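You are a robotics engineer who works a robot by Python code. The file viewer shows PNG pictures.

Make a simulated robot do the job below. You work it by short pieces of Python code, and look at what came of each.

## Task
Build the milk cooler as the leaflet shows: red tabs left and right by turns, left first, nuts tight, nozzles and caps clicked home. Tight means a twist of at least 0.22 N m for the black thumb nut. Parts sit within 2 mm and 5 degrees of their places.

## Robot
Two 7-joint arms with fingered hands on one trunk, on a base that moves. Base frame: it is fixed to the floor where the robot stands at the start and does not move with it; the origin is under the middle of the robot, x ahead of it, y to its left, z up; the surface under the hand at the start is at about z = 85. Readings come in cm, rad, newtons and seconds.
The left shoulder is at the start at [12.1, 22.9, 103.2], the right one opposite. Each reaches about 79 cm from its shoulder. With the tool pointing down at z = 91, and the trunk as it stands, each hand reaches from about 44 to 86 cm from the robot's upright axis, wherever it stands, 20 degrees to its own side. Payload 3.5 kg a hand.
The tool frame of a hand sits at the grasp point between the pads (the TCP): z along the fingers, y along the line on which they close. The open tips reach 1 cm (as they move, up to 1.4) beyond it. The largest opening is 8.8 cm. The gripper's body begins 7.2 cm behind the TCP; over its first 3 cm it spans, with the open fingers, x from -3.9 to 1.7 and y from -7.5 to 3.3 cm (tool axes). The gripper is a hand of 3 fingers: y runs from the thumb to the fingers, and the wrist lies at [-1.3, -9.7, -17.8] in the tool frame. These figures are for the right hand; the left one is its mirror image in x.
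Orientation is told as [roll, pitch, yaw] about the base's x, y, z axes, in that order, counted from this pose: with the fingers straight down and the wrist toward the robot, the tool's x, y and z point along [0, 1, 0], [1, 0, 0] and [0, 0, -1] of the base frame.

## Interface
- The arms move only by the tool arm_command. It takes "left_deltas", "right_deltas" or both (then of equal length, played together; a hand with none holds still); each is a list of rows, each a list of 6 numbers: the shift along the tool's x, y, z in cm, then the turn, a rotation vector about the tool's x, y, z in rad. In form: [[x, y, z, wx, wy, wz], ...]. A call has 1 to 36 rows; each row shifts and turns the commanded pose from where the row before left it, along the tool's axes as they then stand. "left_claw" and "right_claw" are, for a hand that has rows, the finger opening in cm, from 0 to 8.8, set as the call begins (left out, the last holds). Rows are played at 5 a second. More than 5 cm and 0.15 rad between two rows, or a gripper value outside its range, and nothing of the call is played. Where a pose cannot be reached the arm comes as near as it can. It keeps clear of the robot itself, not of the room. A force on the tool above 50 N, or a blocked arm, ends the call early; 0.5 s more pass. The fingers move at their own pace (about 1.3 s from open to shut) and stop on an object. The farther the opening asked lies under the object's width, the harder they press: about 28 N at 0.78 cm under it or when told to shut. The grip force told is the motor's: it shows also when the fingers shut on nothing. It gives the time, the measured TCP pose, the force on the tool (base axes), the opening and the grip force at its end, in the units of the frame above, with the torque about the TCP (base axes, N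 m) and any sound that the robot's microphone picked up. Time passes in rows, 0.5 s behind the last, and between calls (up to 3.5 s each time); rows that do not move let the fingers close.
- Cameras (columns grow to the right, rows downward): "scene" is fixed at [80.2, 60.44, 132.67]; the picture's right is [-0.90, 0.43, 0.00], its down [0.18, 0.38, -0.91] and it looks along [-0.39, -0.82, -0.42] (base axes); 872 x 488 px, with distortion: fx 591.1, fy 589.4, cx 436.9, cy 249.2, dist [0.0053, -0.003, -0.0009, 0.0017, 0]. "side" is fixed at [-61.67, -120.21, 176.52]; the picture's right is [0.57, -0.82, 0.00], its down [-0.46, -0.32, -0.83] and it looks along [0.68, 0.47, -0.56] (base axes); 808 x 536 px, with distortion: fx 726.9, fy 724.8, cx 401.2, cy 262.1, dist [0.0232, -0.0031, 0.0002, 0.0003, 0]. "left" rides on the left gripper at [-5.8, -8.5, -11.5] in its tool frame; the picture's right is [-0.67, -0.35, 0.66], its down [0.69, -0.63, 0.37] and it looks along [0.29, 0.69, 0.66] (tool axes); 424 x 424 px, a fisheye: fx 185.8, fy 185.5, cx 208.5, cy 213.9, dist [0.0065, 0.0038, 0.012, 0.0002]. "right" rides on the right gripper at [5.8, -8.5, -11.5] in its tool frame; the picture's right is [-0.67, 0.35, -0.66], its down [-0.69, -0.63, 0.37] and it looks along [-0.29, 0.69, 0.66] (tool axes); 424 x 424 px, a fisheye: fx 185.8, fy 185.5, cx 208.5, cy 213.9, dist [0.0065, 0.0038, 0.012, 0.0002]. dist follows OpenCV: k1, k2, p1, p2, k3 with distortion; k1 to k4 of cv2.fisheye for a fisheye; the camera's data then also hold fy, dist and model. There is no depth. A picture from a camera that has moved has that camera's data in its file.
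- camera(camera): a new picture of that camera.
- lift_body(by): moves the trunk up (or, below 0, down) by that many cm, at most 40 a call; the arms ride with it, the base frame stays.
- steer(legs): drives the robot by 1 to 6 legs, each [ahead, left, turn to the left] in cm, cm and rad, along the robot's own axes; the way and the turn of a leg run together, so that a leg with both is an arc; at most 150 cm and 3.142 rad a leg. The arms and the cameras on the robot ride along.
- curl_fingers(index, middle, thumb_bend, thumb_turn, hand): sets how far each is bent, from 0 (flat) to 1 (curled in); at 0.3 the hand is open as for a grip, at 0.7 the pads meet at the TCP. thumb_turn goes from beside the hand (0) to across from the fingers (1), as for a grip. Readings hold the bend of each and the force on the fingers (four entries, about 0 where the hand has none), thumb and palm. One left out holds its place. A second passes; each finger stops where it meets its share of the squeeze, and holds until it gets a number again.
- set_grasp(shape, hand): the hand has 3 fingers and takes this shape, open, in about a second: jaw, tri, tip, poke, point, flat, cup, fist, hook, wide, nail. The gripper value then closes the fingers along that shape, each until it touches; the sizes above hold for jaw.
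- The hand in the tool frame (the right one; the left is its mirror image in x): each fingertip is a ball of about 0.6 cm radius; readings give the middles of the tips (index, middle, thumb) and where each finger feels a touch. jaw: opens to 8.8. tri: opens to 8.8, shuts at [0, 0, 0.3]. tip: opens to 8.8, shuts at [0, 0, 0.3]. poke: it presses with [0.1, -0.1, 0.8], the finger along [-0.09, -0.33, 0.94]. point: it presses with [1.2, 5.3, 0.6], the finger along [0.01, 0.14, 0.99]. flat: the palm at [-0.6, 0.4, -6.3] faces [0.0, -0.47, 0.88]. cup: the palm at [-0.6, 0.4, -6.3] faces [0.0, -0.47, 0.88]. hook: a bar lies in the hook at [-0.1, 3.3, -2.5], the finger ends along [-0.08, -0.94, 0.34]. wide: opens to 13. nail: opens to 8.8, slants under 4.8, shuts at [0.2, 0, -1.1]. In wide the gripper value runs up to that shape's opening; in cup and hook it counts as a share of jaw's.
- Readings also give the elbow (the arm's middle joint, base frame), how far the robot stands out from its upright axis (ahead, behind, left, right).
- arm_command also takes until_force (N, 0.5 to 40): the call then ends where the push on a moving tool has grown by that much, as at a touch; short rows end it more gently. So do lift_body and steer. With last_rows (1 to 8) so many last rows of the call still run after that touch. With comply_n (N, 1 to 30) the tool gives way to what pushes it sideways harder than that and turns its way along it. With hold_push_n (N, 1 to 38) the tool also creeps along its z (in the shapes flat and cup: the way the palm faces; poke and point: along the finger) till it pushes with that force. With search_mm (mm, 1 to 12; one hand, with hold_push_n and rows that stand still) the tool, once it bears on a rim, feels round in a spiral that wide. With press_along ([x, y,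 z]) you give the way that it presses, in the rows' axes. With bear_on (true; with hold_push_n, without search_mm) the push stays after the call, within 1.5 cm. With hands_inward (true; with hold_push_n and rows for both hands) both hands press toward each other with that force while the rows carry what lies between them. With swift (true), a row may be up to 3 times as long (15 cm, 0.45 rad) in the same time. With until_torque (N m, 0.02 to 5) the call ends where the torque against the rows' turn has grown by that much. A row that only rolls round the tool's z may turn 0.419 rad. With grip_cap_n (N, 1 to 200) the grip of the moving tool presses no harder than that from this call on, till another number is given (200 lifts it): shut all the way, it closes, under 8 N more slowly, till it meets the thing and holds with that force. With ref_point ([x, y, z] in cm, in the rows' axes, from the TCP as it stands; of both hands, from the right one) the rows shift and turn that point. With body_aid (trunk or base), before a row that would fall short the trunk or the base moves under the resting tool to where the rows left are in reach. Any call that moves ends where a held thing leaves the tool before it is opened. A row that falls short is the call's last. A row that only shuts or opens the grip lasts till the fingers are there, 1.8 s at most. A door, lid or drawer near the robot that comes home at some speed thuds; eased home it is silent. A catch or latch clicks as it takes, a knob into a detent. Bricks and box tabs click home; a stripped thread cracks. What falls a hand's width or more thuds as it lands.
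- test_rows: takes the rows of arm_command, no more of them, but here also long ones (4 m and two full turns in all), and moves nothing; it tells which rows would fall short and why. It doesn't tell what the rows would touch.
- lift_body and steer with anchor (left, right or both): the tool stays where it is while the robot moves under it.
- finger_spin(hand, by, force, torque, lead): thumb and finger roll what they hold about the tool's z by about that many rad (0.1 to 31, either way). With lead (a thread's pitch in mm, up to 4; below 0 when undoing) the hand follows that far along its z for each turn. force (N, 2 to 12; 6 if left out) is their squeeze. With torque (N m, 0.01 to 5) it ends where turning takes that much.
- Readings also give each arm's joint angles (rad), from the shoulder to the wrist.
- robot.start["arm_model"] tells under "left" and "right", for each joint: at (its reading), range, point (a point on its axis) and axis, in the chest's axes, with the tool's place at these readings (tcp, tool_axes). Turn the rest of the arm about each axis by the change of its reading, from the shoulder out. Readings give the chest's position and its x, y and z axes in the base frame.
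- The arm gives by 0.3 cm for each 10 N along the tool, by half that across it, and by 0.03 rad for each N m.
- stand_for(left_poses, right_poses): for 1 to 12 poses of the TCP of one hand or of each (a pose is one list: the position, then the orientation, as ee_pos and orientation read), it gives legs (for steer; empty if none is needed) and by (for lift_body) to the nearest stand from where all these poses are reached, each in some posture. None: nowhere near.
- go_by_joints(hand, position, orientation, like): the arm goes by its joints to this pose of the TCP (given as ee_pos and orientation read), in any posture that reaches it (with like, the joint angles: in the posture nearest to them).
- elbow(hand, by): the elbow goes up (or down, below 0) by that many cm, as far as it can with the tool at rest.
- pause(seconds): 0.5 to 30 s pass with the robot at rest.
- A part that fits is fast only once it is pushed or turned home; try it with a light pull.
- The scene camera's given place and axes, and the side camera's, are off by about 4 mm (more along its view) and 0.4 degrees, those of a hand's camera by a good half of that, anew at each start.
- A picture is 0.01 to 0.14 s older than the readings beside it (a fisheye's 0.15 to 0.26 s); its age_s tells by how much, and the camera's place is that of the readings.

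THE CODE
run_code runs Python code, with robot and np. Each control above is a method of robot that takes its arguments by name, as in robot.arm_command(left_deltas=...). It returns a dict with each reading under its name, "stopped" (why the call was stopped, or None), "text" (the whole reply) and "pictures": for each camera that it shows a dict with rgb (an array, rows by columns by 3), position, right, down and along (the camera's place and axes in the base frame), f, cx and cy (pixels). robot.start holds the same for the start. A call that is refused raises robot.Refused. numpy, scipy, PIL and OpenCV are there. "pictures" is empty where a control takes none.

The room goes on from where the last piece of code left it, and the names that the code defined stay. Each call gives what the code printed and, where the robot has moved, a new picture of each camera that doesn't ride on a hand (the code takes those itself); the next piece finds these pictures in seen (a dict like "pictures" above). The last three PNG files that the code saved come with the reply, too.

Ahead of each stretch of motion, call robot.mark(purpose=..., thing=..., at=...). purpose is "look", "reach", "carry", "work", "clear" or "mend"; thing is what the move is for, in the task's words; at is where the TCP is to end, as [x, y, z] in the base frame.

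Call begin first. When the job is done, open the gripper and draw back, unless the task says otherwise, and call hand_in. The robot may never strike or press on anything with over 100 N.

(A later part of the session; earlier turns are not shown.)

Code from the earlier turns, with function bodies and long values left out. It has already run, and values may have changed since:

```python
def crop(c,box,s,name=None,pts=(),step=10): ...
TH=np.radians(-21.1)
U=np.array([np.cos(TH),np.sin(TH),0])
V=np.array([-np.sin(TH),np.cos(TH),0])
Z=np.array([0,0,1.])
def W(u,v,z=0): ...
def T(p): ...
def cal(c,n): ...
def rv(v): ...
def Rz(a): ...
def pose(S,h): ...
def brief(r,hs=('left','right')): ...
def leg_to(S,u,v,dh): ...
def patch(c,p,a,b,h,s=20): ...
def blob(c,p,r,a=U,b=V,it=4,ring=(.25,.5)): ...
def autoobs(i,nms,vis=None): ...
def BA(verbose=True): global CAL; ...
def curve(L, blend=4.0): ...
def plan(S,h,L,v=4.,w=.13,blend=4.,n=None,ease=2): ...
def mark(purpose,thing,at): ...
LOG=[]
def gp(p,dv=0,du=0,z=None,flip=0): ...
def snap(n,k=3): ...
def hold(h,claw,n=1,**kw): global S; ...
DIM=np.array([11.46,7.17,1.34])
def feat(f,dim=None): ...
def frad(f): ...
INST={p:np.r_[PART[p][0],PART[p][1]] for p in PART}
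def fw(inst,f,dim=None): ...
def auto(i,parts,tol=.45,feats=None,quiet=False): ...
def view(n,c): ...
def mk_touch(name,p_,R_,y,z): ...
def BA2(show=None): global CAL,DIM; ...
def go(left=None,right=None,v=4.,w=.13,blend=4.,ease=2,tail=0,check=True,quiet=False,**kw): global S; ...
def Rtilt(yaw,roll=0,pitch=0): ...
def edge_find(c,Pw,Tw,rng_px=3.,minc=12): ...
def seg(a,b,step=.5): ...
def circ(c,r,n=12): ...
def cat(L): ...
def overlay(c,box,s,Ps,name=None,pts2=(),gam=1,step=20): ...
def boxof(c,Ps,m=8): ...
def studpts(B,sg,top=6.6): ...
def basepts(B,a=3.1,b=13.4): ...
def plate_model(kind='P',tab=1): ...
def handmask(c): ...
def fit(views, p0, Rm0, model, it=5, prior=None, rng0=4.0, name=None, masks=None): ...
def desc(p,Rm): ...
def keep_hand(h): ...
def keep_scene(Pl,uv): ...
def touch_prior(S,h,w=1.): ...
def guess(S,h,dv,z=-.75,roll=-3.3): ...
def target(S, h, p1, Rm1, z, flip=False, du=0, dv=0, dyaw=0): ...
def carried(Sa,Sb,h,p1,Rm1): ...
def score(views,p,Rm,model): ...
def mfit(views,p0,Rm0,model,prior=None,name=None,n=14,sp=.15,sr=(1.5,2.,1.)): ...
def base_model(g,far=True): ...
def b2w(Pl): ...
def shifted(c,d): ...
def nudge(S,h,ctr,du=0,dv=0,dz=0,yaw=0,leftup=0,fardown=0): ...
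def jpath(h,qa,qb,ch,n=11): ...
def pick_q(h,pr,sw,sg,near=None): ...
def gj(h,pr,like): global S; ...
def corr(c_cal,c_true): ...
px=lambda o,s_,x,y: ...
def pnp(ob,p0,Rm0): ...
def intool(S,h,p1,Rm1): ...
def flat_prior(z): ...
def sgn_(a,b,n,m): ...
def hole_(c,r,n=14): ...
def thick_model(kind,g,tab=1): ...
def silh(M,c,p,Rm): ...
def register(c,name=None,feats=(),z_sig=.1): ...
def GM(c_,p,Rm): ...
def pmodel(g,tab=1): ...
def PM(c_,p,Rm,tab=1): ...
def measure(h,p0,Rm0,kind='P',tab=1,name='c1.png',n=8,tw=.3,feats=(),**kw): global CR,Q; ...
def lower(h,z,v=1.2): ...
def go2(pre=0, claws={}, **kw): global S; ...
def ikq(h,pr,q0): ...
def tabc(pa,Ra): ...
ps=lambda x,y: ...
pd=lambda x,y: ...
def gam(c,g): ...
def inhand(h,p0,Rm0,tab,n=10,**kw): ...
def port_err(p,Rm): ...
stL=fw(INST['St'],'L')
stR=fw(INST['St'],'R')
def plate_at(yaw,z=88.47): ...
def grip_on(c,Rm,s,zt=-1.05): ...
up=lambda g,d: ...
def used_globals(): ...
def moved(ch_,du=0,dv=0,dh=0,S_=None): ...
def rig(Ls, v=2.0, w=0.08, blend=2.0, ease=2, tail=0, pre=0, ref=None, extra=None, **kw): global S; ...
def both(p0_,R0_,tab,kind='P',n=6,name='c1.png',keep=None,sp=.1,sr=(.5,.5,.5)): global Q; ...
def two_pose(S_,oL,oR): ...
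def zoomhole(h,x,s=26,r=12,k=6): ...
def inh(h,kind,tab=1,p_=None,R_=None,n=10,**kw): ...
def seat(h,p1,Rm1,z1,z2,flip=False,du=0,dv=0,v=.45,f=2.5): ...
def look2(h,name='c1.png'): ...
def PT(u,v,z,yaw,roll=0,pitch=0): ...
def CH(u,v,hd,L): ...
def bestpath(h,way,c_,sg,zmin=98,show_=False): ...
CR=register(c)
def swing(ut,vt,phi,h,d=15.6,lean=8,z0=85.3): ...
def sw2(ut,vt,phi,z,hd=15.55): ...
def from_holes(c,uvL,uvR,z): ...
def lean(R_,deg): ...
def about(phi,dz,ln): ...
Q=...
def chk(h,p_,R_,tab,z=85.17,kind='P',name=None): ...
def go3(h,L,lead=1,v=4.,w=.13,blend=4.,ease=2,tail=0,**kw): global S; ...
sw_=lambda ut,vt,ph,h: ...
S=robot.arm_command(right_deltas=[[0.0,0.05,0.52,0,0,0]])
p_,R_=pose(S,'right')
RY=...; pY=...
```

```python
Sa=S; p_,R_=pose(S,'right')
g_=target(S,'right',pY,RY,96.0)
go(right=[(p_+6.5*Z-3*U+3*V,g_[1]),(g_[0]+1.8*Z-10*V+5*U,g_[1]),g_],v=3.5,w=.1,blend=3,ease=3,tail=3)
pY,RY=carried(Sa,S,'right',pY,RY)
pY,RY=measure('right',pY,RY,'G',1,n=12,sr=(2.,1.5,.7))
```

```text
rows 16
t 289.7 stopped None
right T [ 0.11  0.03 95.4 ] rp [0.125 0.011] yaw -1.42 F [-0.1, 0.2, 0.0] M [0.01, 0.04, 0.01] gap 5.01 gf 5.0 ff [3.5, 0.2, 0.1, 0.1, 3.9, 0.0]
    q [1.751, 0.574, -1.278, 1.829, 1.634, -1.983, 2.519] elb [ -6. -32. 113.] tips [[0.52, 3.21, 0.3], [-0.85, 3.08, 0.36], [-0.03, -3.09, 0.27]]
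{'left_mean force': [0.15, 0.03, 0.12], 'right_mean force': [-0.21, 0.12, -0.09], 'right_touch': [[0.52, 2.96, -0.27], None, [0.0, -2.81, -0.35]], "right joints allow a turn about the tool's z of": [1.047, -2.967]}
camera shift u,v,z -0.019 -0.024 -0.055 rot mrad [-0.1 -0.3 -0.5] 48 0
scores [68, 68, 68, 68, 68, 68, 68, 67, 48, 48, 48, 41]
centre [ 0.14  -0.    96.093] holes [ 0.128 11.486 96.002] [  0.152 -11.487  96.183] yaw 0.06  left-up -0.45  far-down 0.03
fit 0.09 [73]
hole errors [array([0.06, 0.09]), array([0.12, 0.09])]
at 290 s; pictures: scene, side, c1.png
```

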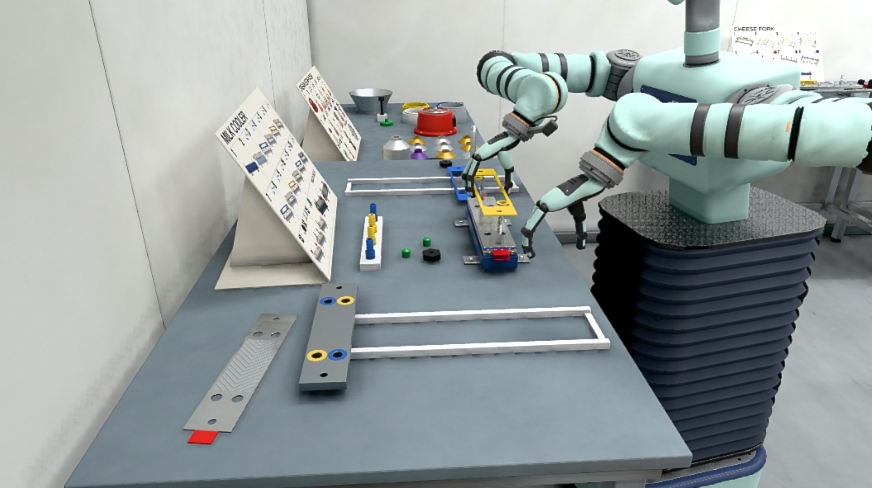

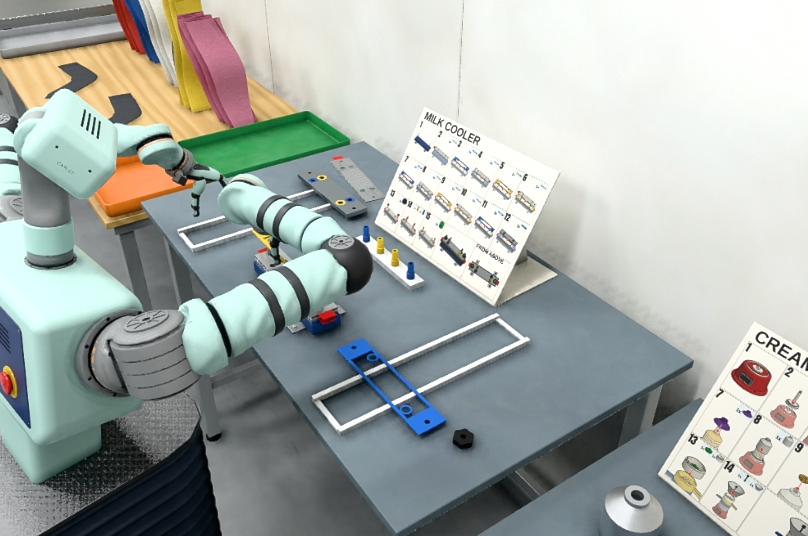

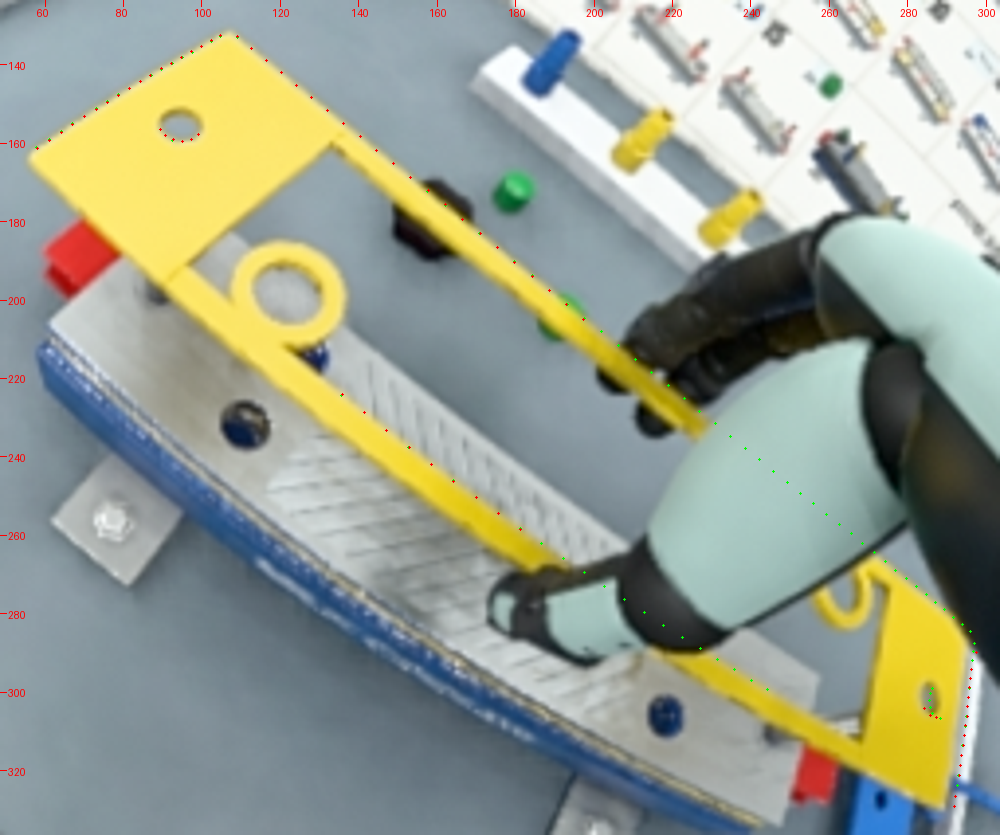

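```python
Sa=S
seat('right',pY,RY,95.4,93.8)
pY,RY=carried(Sa,S,'right',pY,RY); desc(pY,RY)
pY,RY=measure('right',pY,RY,'G',1,n=12,sr=(3.,1.5,.7))
```

```text
rows 7
t 291.5 stopped None
right T [-0.02 -0.02 93.13] rp [0.133 0.011] yaw -1.88 F [-0.3, -0.5, -0.3] M [0.02, -0.02, 0.01] gap 4.66 gf 5.2 ff [4.5, 0.0, 0.0, 0.1, 4.2, 0.0]
    q [1.71, 0.562, -1.304, 1.838, 1.573, -1.962, 2.541] elb [ -6. -32. 112.] tips [[0.51, 3.06, 0.28], [-0.99, 2.86, 0.23], [0.11, -2.98, 0.24]]
{'right_touch': [[0.6, 3.16, -0.74], None, [0.09, -2.71, -0.39]], "right joints allow a turn about the tool's z of": [0.873, -3.142]}
centre [ 0.009 -0.057 93.823] holes [ 0.09  11.43  93.824] [ -0.072 -11.543  93.821] yaw -0.40  left-up 0.01  far-down 0.02
camera shift u,v,z -0.014 0.034 -0.071 rot mrad [ 0.5 -1.1 -0.1] 48 0
scores [34, 34, 33, 33, 31, 31, 30, 27, 25, 25, 22, 18]
centre [ 0.279  0.815 93.515] holes [ 1.464 12.24  93.598] [ -0.905 -10.611  93.432] yaw -5.92  left-up 0.42  far-down 0.81
fit 0.19 [47]
hole errors [array([1.4 , 0.84]), array([-0.93,  0.97])]
at 292 s; pictures: scene, side, c1.png
```

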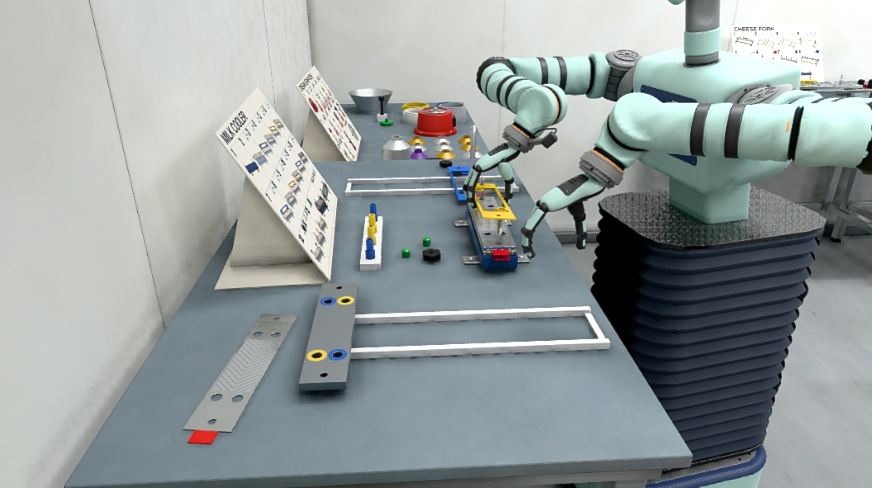

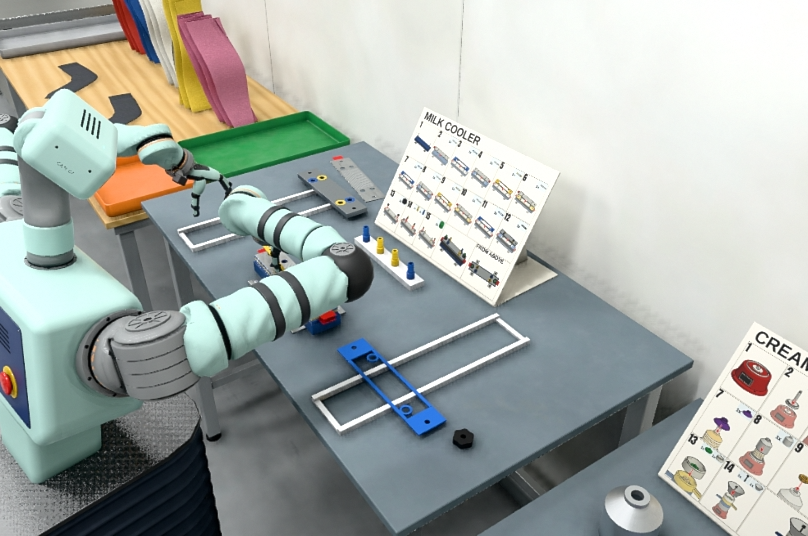

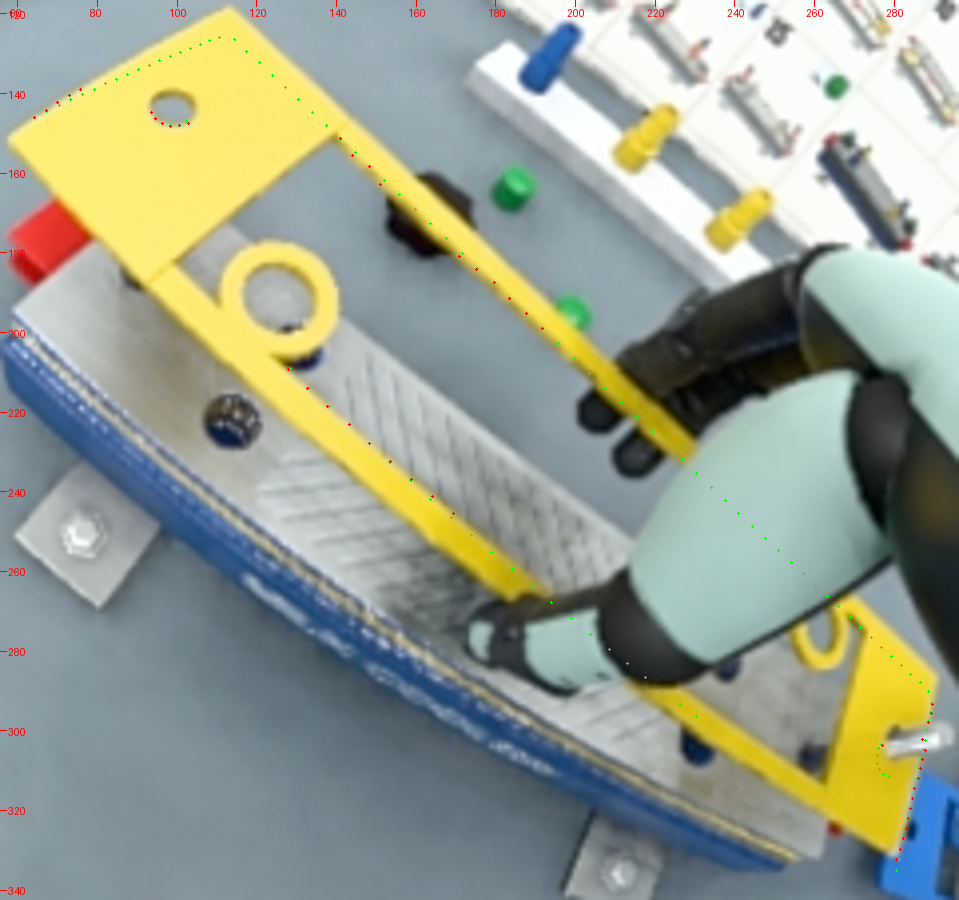

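```python
pY,RY=measure('right',W(0.1,0,94.0),Rz(TH)@rv([np.radians(5),0,0]),'G',1,n=16,sr=(2.,2.5,1.))
print(T(stL),T(stR),INST['St'])
c=snap('scene'); crop(c,(450,160,550,280),8,'a.png',step=0,pts=[stL,stR])
```

```text
camera shift u,v,z -0.014 0.034 -0.071 rot mrad [ 0.5 -1.1 -0.1] 48 0
scores [75, 75, 75, 75, 75, 75, 75, 52, 48, 48, 48, 45, 45, 39, 39, 32]
centre [ 0.208 -0.108 93.981] holes [ 0.378 11.329 95.03 ] [  0.038 -11.546  92.931] yaw -0.85  left-up 5.24  far-down -4.29
fit 0.07 [80]
hole errors [array([ 0.31, -0.07]), array([0.01, 0.03])]
[ 0.066 11.397 94.651] [  0.029 -11.576  94.651] [ 25.942 -32.621  94.651  -0.37 ]
at 292 s; pictures: c1.png, a.png
```

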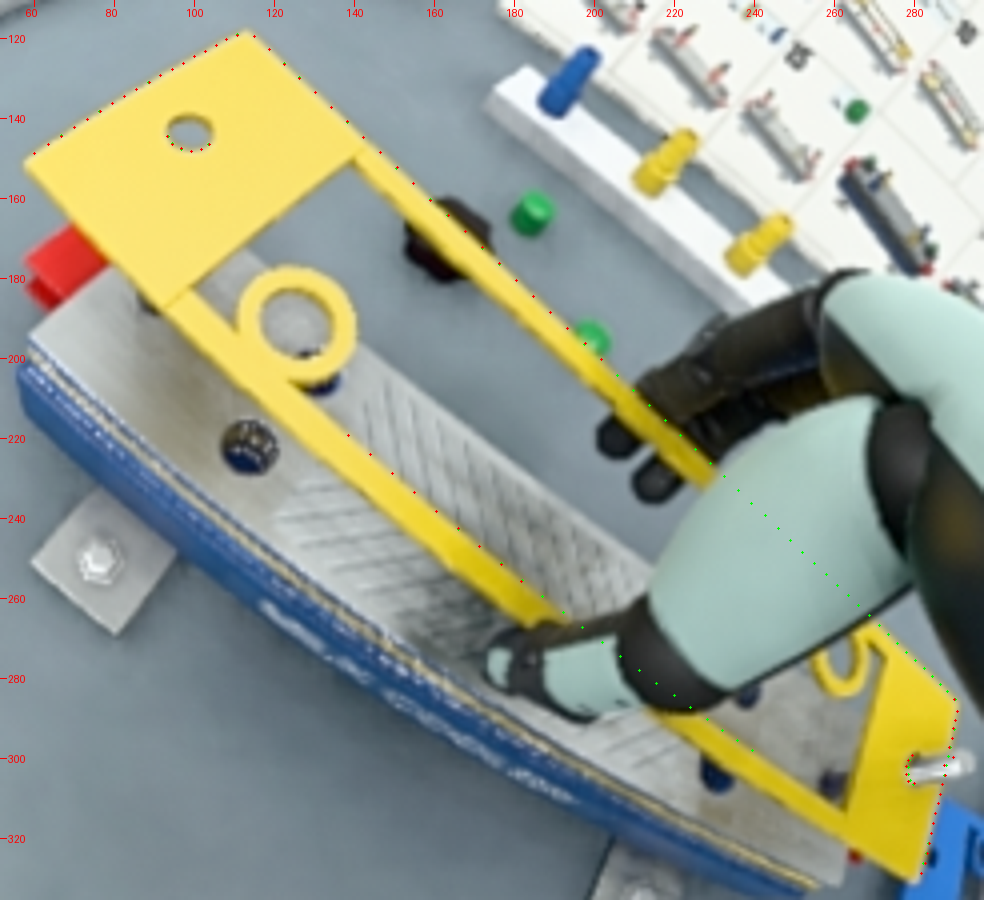

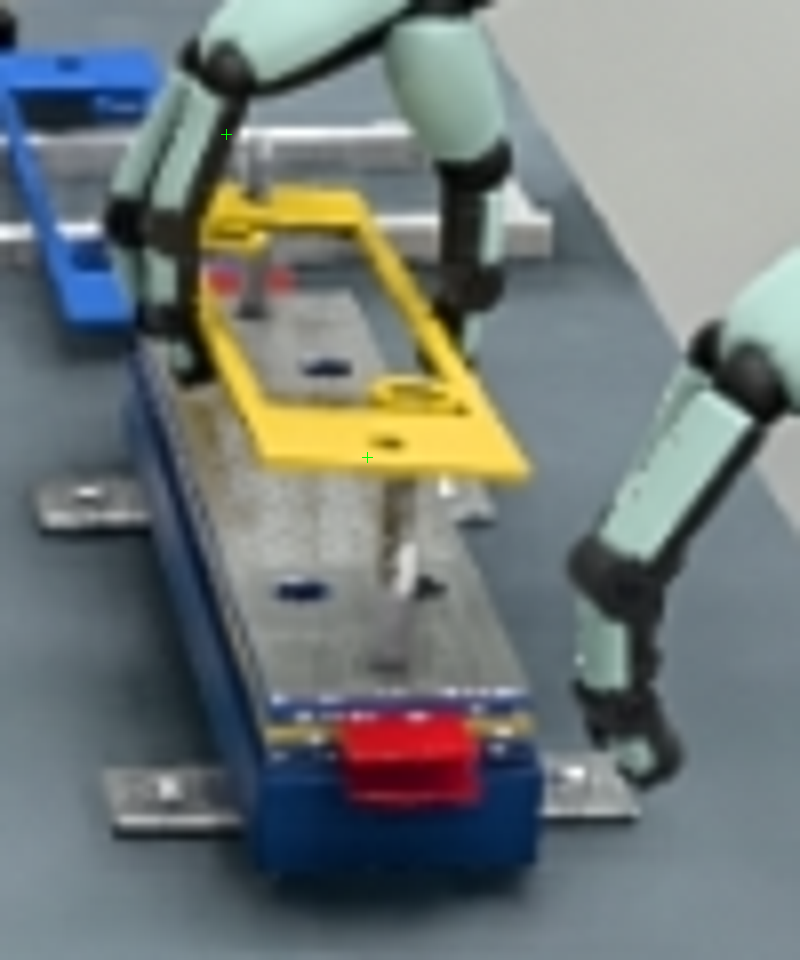

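```python
Sa=S; p_,R_=pose(S,'right')
hR_=pY-DIM[0]*RY[:,1]
def rot_about(g,c,A,d=0): return c+A@(g[0]-c)+d,A@g[1]
g1_=rot_about((p_,R_),pY,rv(np.radians(4.0)*RY[:,1])); g1_=rot_about(g1_,hR_,rv(np.radians(0.75)*Z))
g2_=rot_about(g1_,pY,rv(np.radians(-5.2)*U),-0.1*Z); g2_=rot_about(g2_,hR_,rv(np.radians(0.15)*Z))
mark('carry','yellow gasket',g2_[0])
go(right=[g1_,g2_],v=.3,w=.025,blend=.02,ease=0,tail=2)
pY,RY=carried(Sa,S,'right',pY,RY); desc(pY,RY)
pY,RY=measure('right',pY,RY@rv([np.radians(2),0,0]),'G',1,n=16,sr=(3.,2.5,.7))
```

```text
rows 7
t 293.4 stopped None
right T [-0.36 -0.07 93.05] rp [0.044 0.081] yaw -0.9 F [-0.3, 0.1, -0.2] M [0.01, 0.0, -0.03] gap 4.66 gf 4.9 ff [4.2, 0.1, 0.0, 0.0, 4.5, 0.0]
    q [1.744, 0.536, -1.309, 1.761, 1.695, -1.984, 2.459] elb [ -6. -31. 113.] tips [[0.43, 2.99, 0.27], [-0.99, 2.86, 0.23], [-0.01, -3.01, 0.21]]
{'left_mean force': [0.36, -0.1, 0.14], 'right_mean force': [0.17, -0.02, -0.56], 'right_touch': [[0.55, 3.12, -0.78], None, [-0.02, -2.76, -0.35]], "right joints allow a turn about the tool's z of": [0.873, -2.967]}
centre [-0.064 -0.083 93.886] holes [-0.096 11.404 93.929] [ -0.031 -11.57   93.842] yaw 0.16  left-up 0.22  far-down -0.19
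camera shift u,v,z 0.041 -0.062 -0.065 rot mrad [ 0.7 -0.1 -0.5] 48 0
scores [76, 76, 76, 76, 76, 76, 76, 76, 76, 50, 44, 38, 34, 32, 29, 26]
centre [-0.017 -0.165 93.813] holes [-0.116 11.273 94.856] [  0.082 -11.604  92.769] yaw 0.50  left-up 5.21  far-down 0.76
fit 0.08 [79]
hole errors [array([-0.18, -0.12]), array([ 0.05, -0.03])]
at 293 s; pictures: scene, side, c1.png
```

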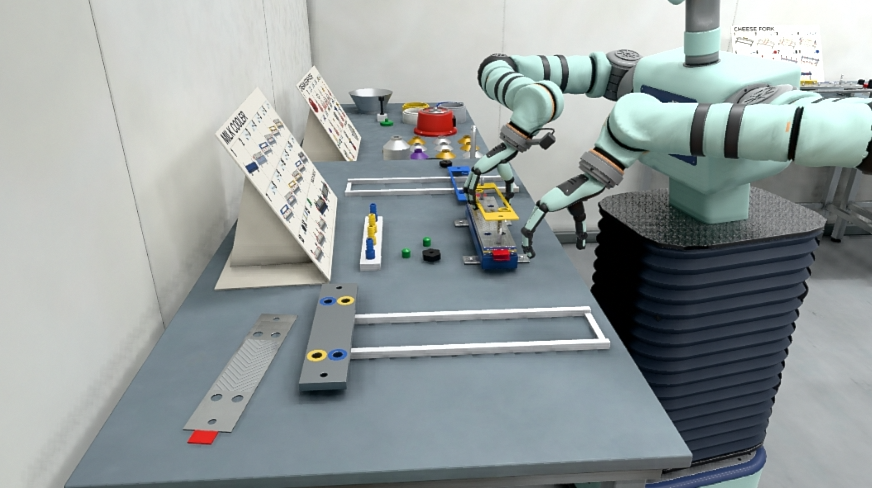

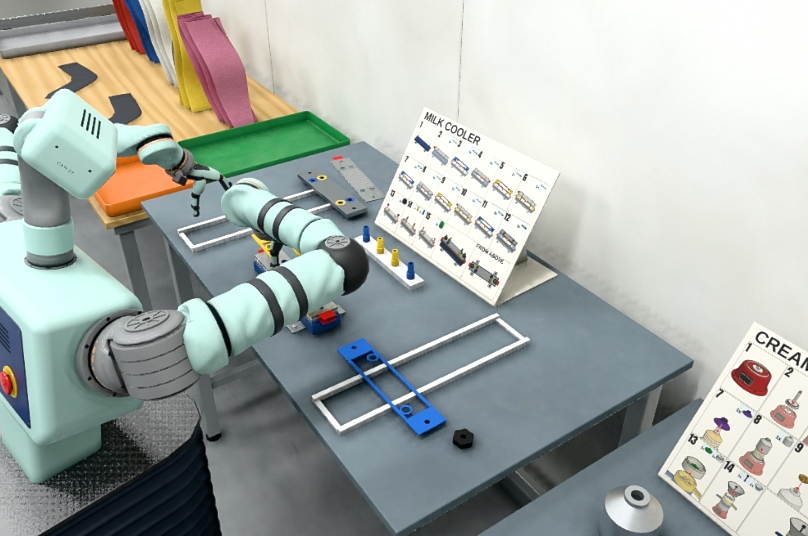

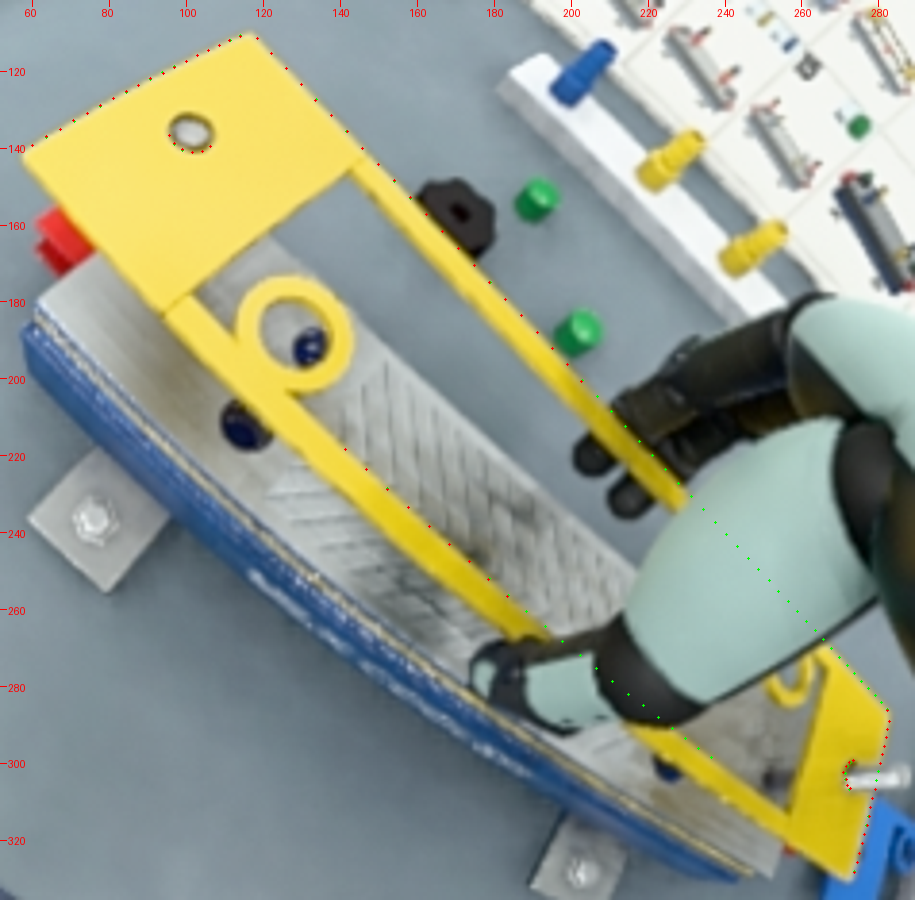

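```python
im=zoomhole('right',pY+DIM[0]*RY[:,1]-(CR['position']-cal(Q['right'],'right')['position']),s=30,r=12,k=8); im.save('c1.png')
c=snap('scene',6); crop(c,(480,195,520,235),20,'a.png',step=0)
```

```text
at 293 s; pictures: c1.png, a.png
```

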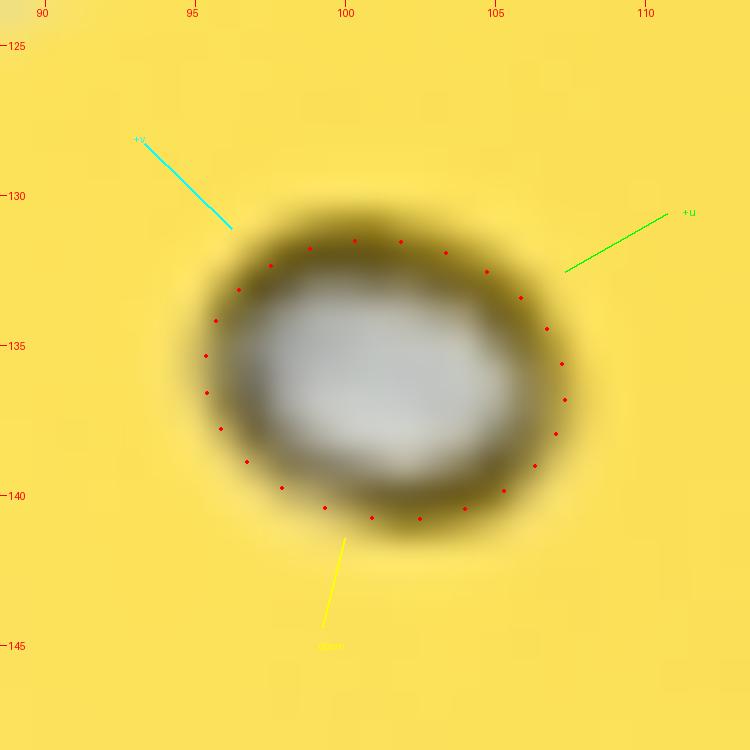

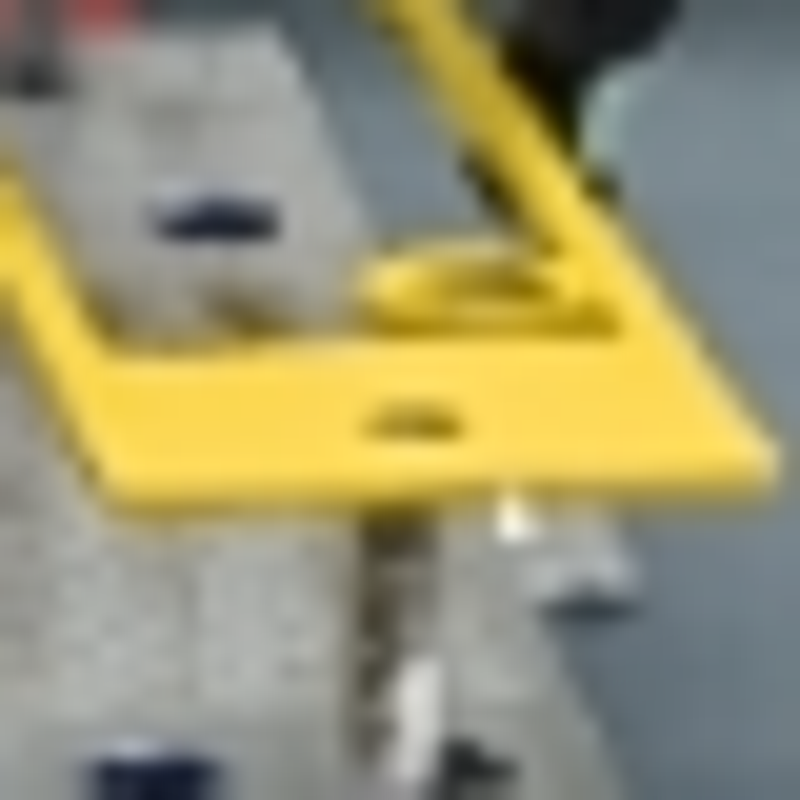

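```python
Sa=S; p_,R_=pose(S,'right')
g1_=rot_about((p_,R_),pY,rv(np.radians(-3.0)*U)@rv(np.radians(-0.2)*Z),0.5*Z+0.07*U+0.06*V)
g2_=rot_about((p_,R_),pY,rv(np.radians(-5.6)*U)@rv(np.radians(-0.2)*Z),0.4*Z+0.07*U+0.06*V)
go(right=[g1_,g2_],v=.3,w=.025,blend=.02,ease=0,tail=2)
pY,RY=carried(Sa,S,'right',pY,RY); desc(pY,RY)
pY,RY=measure('right',pY,RY@rv([np.radians(1),0,0]),'G',1,n=16,sr=(2.,2.,.7))
```

```text
rows 4
t 294.7 stopped None
right T [-0.28 -0.18 93.42] rp [-0.058  0.082] yaw -1.42 F [-0.6, 0.2, 0.3] M [0.04, -0.04, -0.01] gap 4.65 gf 5.3 ff [3.9, 0.6, 0.0, 0.0, 4.6, 0.0]
    q [1.806, 0.489, -1.349, 1.686, 1.794, -2.053, 2.449] elb [ -6. -29. 114.] tips [[0.43, 2.99, 0.27], [-0.99, 2.86, 0.23], [-0.01, -3.01, 0.21]]
{'left_mean force': [0.02, -0.06, -0.37], 'right_mean force': [-0.22, -0.24, -0.68], 'right_touch': [[0.55, 3.11, -0.8], [-1.01, 3.11, -0.57], [-0.04, -2.64, -0.39]], "right joints allow a turn about the tool's z of": [0.873, -2.793]}
centre [ 0.06  -0.198 94.187] holes [-0.029 11.287 94.065] [  0.15  -11.684  94.309] yaw 0.45  left-up -0.61  far-down 0.99
camera shift u,v,z 0.027 -0.038 -0.199 rot mrad [ 1.  -1.2 -0.4] 48 0
scores [75, 75, 54, 52, 50, 50, 49, 49, 41, 38, 36, 36, 34, 33, 32, 30]
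centre [ 0.002 -0.114 94.22 ] holes [-0.056 11.333 95.17 ] [  0.059 -11.562  93.27 ] yaw 0.29  left-up 4.75  far-down 1.21
fit 0.08 [82]
hole errors [array([-0.12, -0.06]), array([0.03, 0.01])]
at 295 s; pictures: scene, side, c1.png
```

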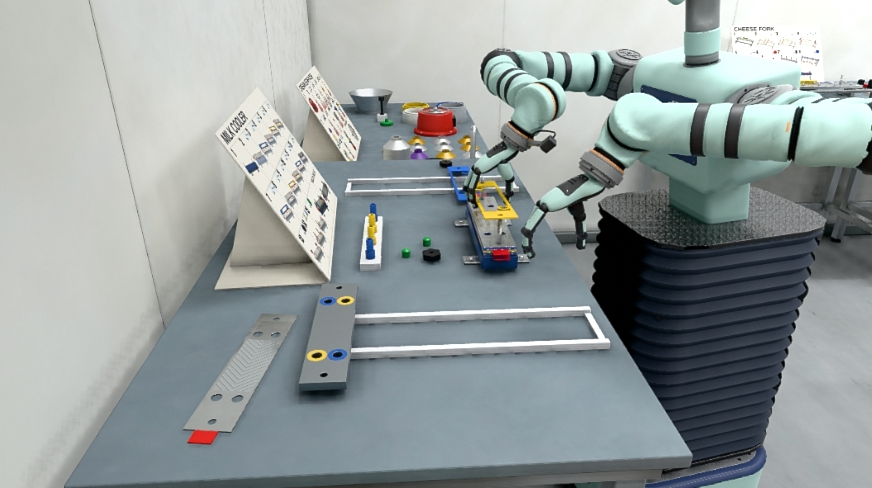

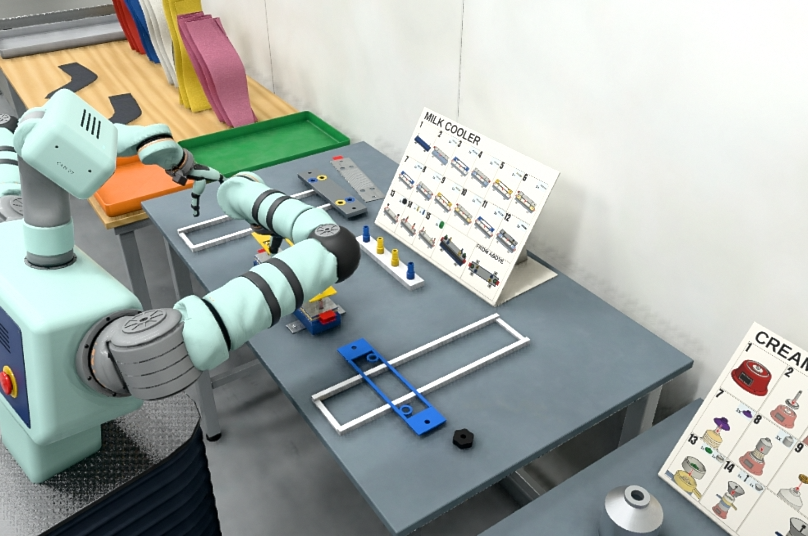

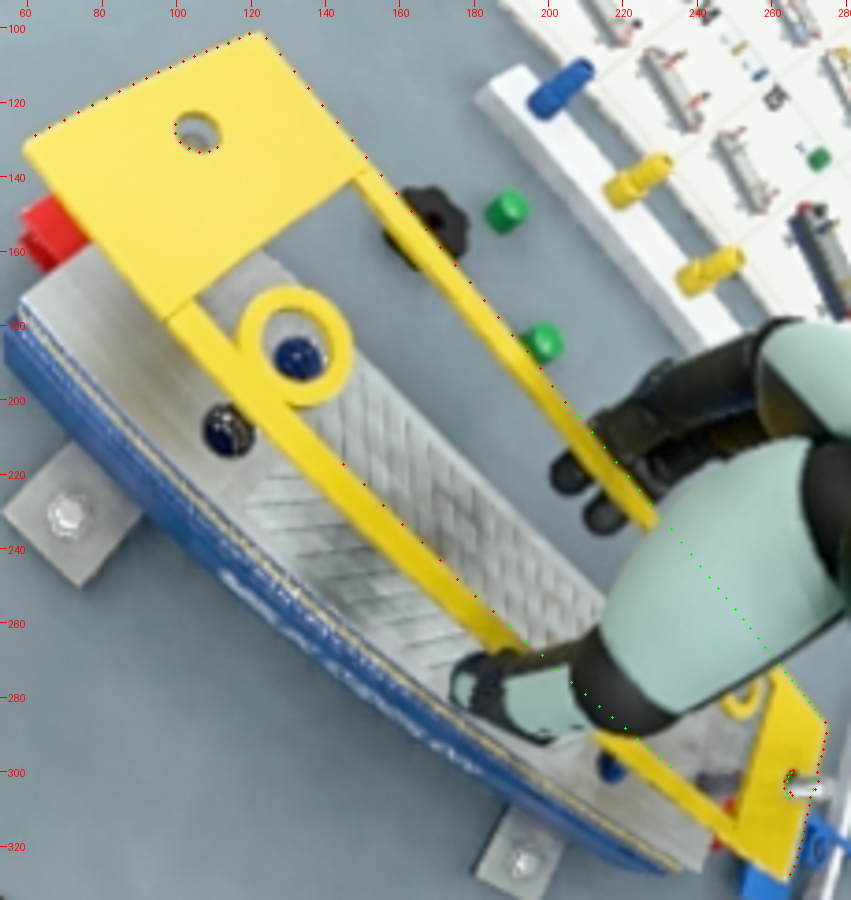

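```python
Sa=S; p_,R_=pose(S,'right')
d_=CR['position']-cal(Q['right'],'right')['position']
hR_=pY-DIM[0]*RY[:,1]-d_
g1_=rot_about((p_,R_),hR_,rv(np.radians(-0.3)*U)@rv(np.radians(-0.25)*Z),0.07*V)
g2_=rot_about((p_,R_),hR_,rv(np.radians(-5.2)*U)@rv(np.radians(-0.25)*Z),0.07*V)
go(right=[g1_,g2_],v=.25,w=.02,blend=.02,ease=1,tail=2)
pY,RY=carried(Sa,S,'right',pY,RY); desc(pY,RY)
pY,RY=measure('right',pY,RY@rv([np.radians(2),0,0]),'G',1,n=16,sr=(2.5,2.,.7))
```

```text
rows 6
t 296.4 stopped None
right T [-0.15 -0.05 92.29] rp [-0.147  0.073] yaw -2.16 F [-0.8, -0.9, -0.5] M [-0.02, -0.05, -0.03] gap 4.65 gf 4.9 ff [4.1, 0.5, 0.0, 0.0, 4.7, 0.1]
    q [1.833, 0.433, -1.401, 1.618, 1.841, -2.1, 2.45] elb [ -7. -27. 114.] tips [[0.43, 2.99, 0.27], [-0.99, 2.86, 0.23], [-0.12, -2.88, 0.26]]
{'left_mean force': [-0.28, -0.22, 0.29], 'right_mean force': [-0.06, -0.41, -0.4], 'right_touch': [[0.49, 3.03, -0.88], [-0.99, 3.11, -0.6], [-0.17, -2.69, -0.41]], "right joints allow a turn about the tool's z of": [0.698, -2.793]}
centre [ 0.127  0.091 93.082] holes [ 0.137 11.577 93.011] [  0.118 -11.396  93.153] yaw -0.05  left-up -0.35  far-down 0.86
camera shift u,v,z 0.088 -0.063 -0.139 rot mrad [ 1.8 -0.5 -0.7] 48 0
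scores [66, 66, 66, 66, 66, 66, 66, 66, 60, 59, 49, 49, 44, 44, 44, 36]
centre [ 0.029 -0.058 93.19 ] holes [-0.032 11.428 93.194] [  0.089 -11.545  93.187] yaw 0.30  left-up 0.02  far-down 1.24
fit 0.09 [77]
hole errors [array([-0.1 ,  0.03]), array([0.06, 0.03])]
at 296 s; pictures: scene, side, c1.png
```

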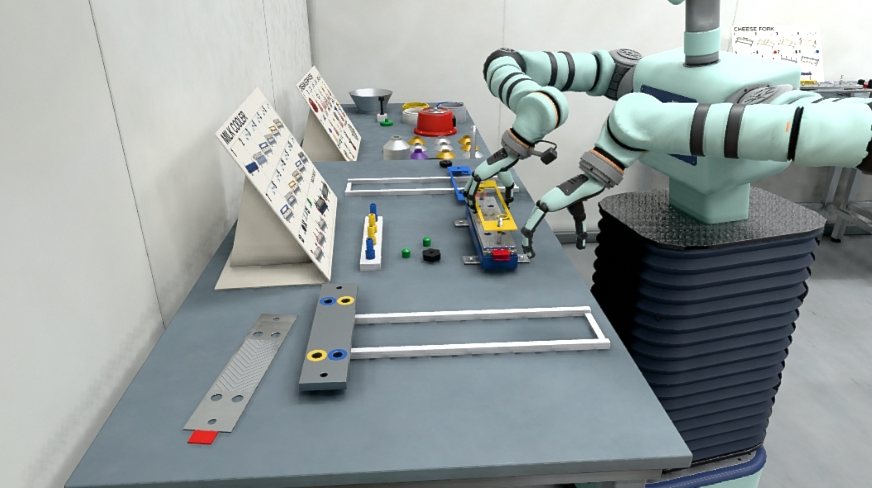

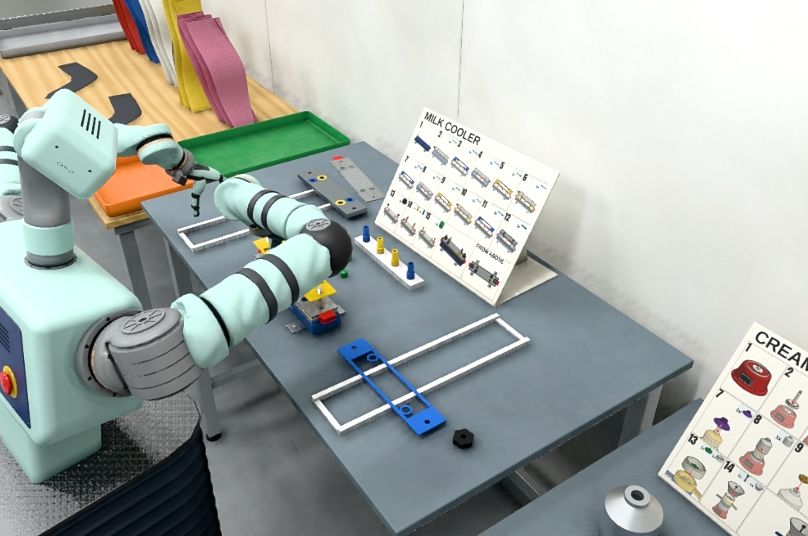

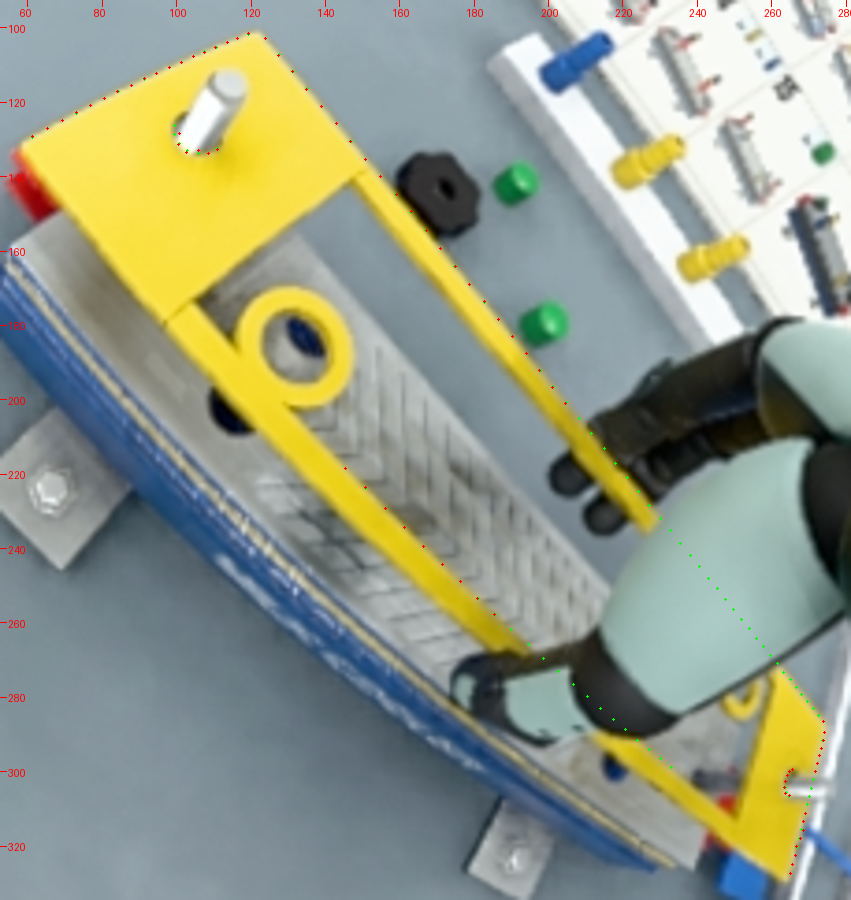

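```python
Sa=S; p_,R_=pose(S,'right')
go(right=[(p_-1.3*Z-0.06*V-0.04*U,R_)],v=.7,ease=1,tail=1,until_force=4)
pY,RY=carried(Sa,S,'right',pY,RY)
pY,RY=measure('right',pY,RY,'G',1,n=10,sr=(2.5,2.,.7))
```

```text
rows 3
t 297.5 stopped None
right T [-0.25 -0.17 91.1 ] rp [-0.147  0.073] yaw -2.16 F [-0.5, 0.3, -0.5] M [-0.01, 0.0, -0.04] gap 4.66 gf 5.2 ff [4.4, 0.0, 0.0, 0.0, 4.7, 0.0]
    q [1.806, 0.428, -1.4, 1.627, 1.815, -2.105, 2.461] elb [ -7. -27. 113.] tips [[0.43, 2.99, 0.27], [-0.99, 2.86, 0.23], [-0.14, -3.06, 0.27]]
{'right_touch': [[0.46, 3.09, -0.78], None, [-0.12, -2.67, -0.37]], "right joints allow a turn about the tool's z of": [0.698, -2.793]}
camera shift u,v,z 0.016 0.069 0.032 rot mrad [ 1.5 -0.4 -0.8] 48 0
scores [69, 69, 69, 69, 55, 36, 33, 28, 19, 16]
centre [ 0.005 -0.132 91.925] holes [-0.056 11.32  91.04 ] [  0.066 -11.585  92.809] yaw 0.30  left-up -4.42  far-down 0.87
fit 0.11 [79]
hole errors [array([-0.12, -0.08]), array([ 0.04, -0.01])]
at 297 s; pictures: scene, side, c1.png
```

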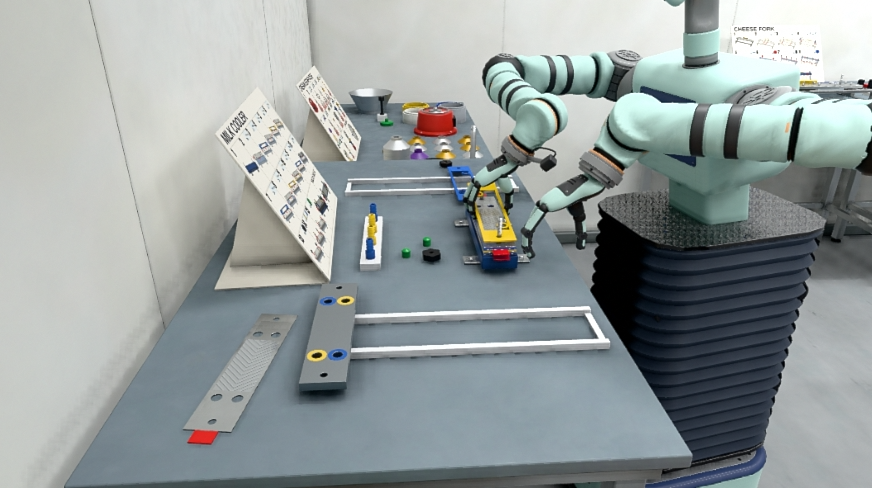

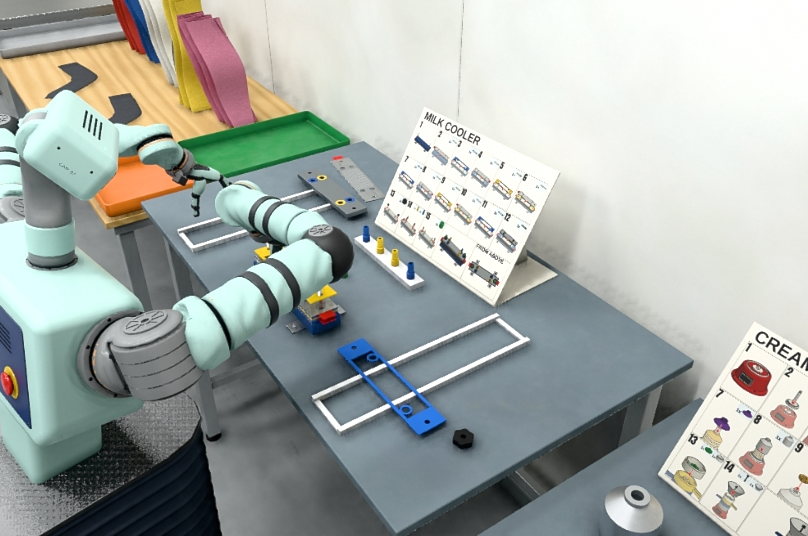

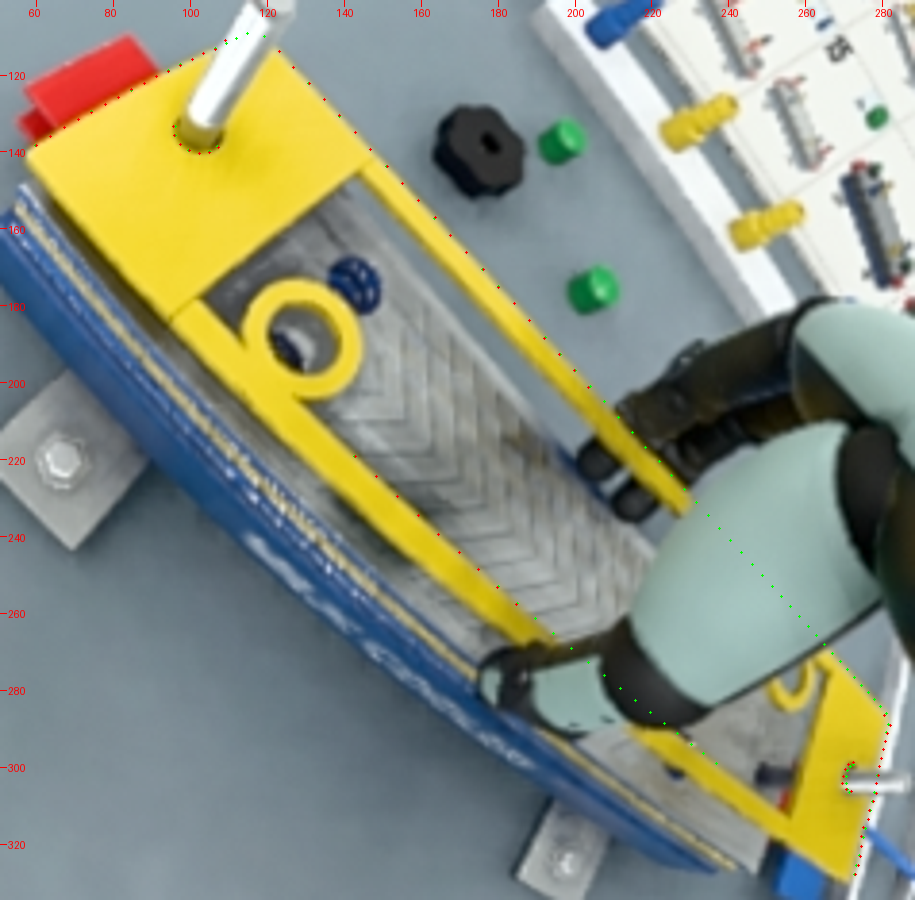

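```python
Sa=S; p_,R_=pose(S,'right')
d_=CR['position']-cal(Q['right'],'right')['position']
g1_=rot_about((p_,R_),pY-d_,rv(np.radians(6.5)*U)@rv(np.radians(-0.3)*Z),0.1*Z+0.03*V)
go(right=[g1_],v=.25,w=.035,blend=.02,ease=1,tail=1)
pY,RY=carried(Sa,S,'right',pY,RY); desc(pY,RY)
pY,RY=measure('right',pY,RY@rv([np.radians(-3),0,0]),'G',1,n=14,sr=(2.5,2.,.7))
```

```text
rows 5
t 298.7 stopped None
right T [-0.21 -0.17 91.23] rp [-0.033  0.078] yaw -2.05 F [-0.4, -0.7, 1.1] M [0.01, -0.01, 0.0] gap 4.68 gf 4.7 ff [4.2, 0.0, 0.0, 0.0, 4.3, 0.1]
    q [1.758, 0.482, -1.356, 1.7, 1.723, -2.028, 2.471] elb [ -6. -30. 112.] tips [[0.43, 2.99, 0.27], [-0.99, 2.86, 0.23], [-0.04, -3.06, 0.32]]
{'right_touch': [[0.61, 3.03, -0.86], None, [0.04, -2.66, -0.37]], "right joints allow a turn about the tool's z of": [0.873, -2.967]}
centre [ 0.047 -0.223 92.054] holes [ 0.061 11.256 92.475] [  0.032 -11.702  91.632] yaw -0.07  left-up 2.10  far-down 0.91
camera shift u,v,z 0.016 0.022 0.053 rot mrad [ 1.   0.1 -1.4] 48 0
scores [72, 72, 72, 72, 72, 72, 72, 72, 72, 72, 43, 41, 41, 35]
centre [ 0.04  -0.161 92.118] holes [-0.028 11.311 91.538] [  0.107 -11.633  92.698] yaw 0.34  left-up -2.89  far-down 0.25
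fit 0.09 [77]
hole errors [array([-0.09, -0.09]), array([ 0.08, -0.06])]
at 299 s; pictures: scene, side, c1.png
```

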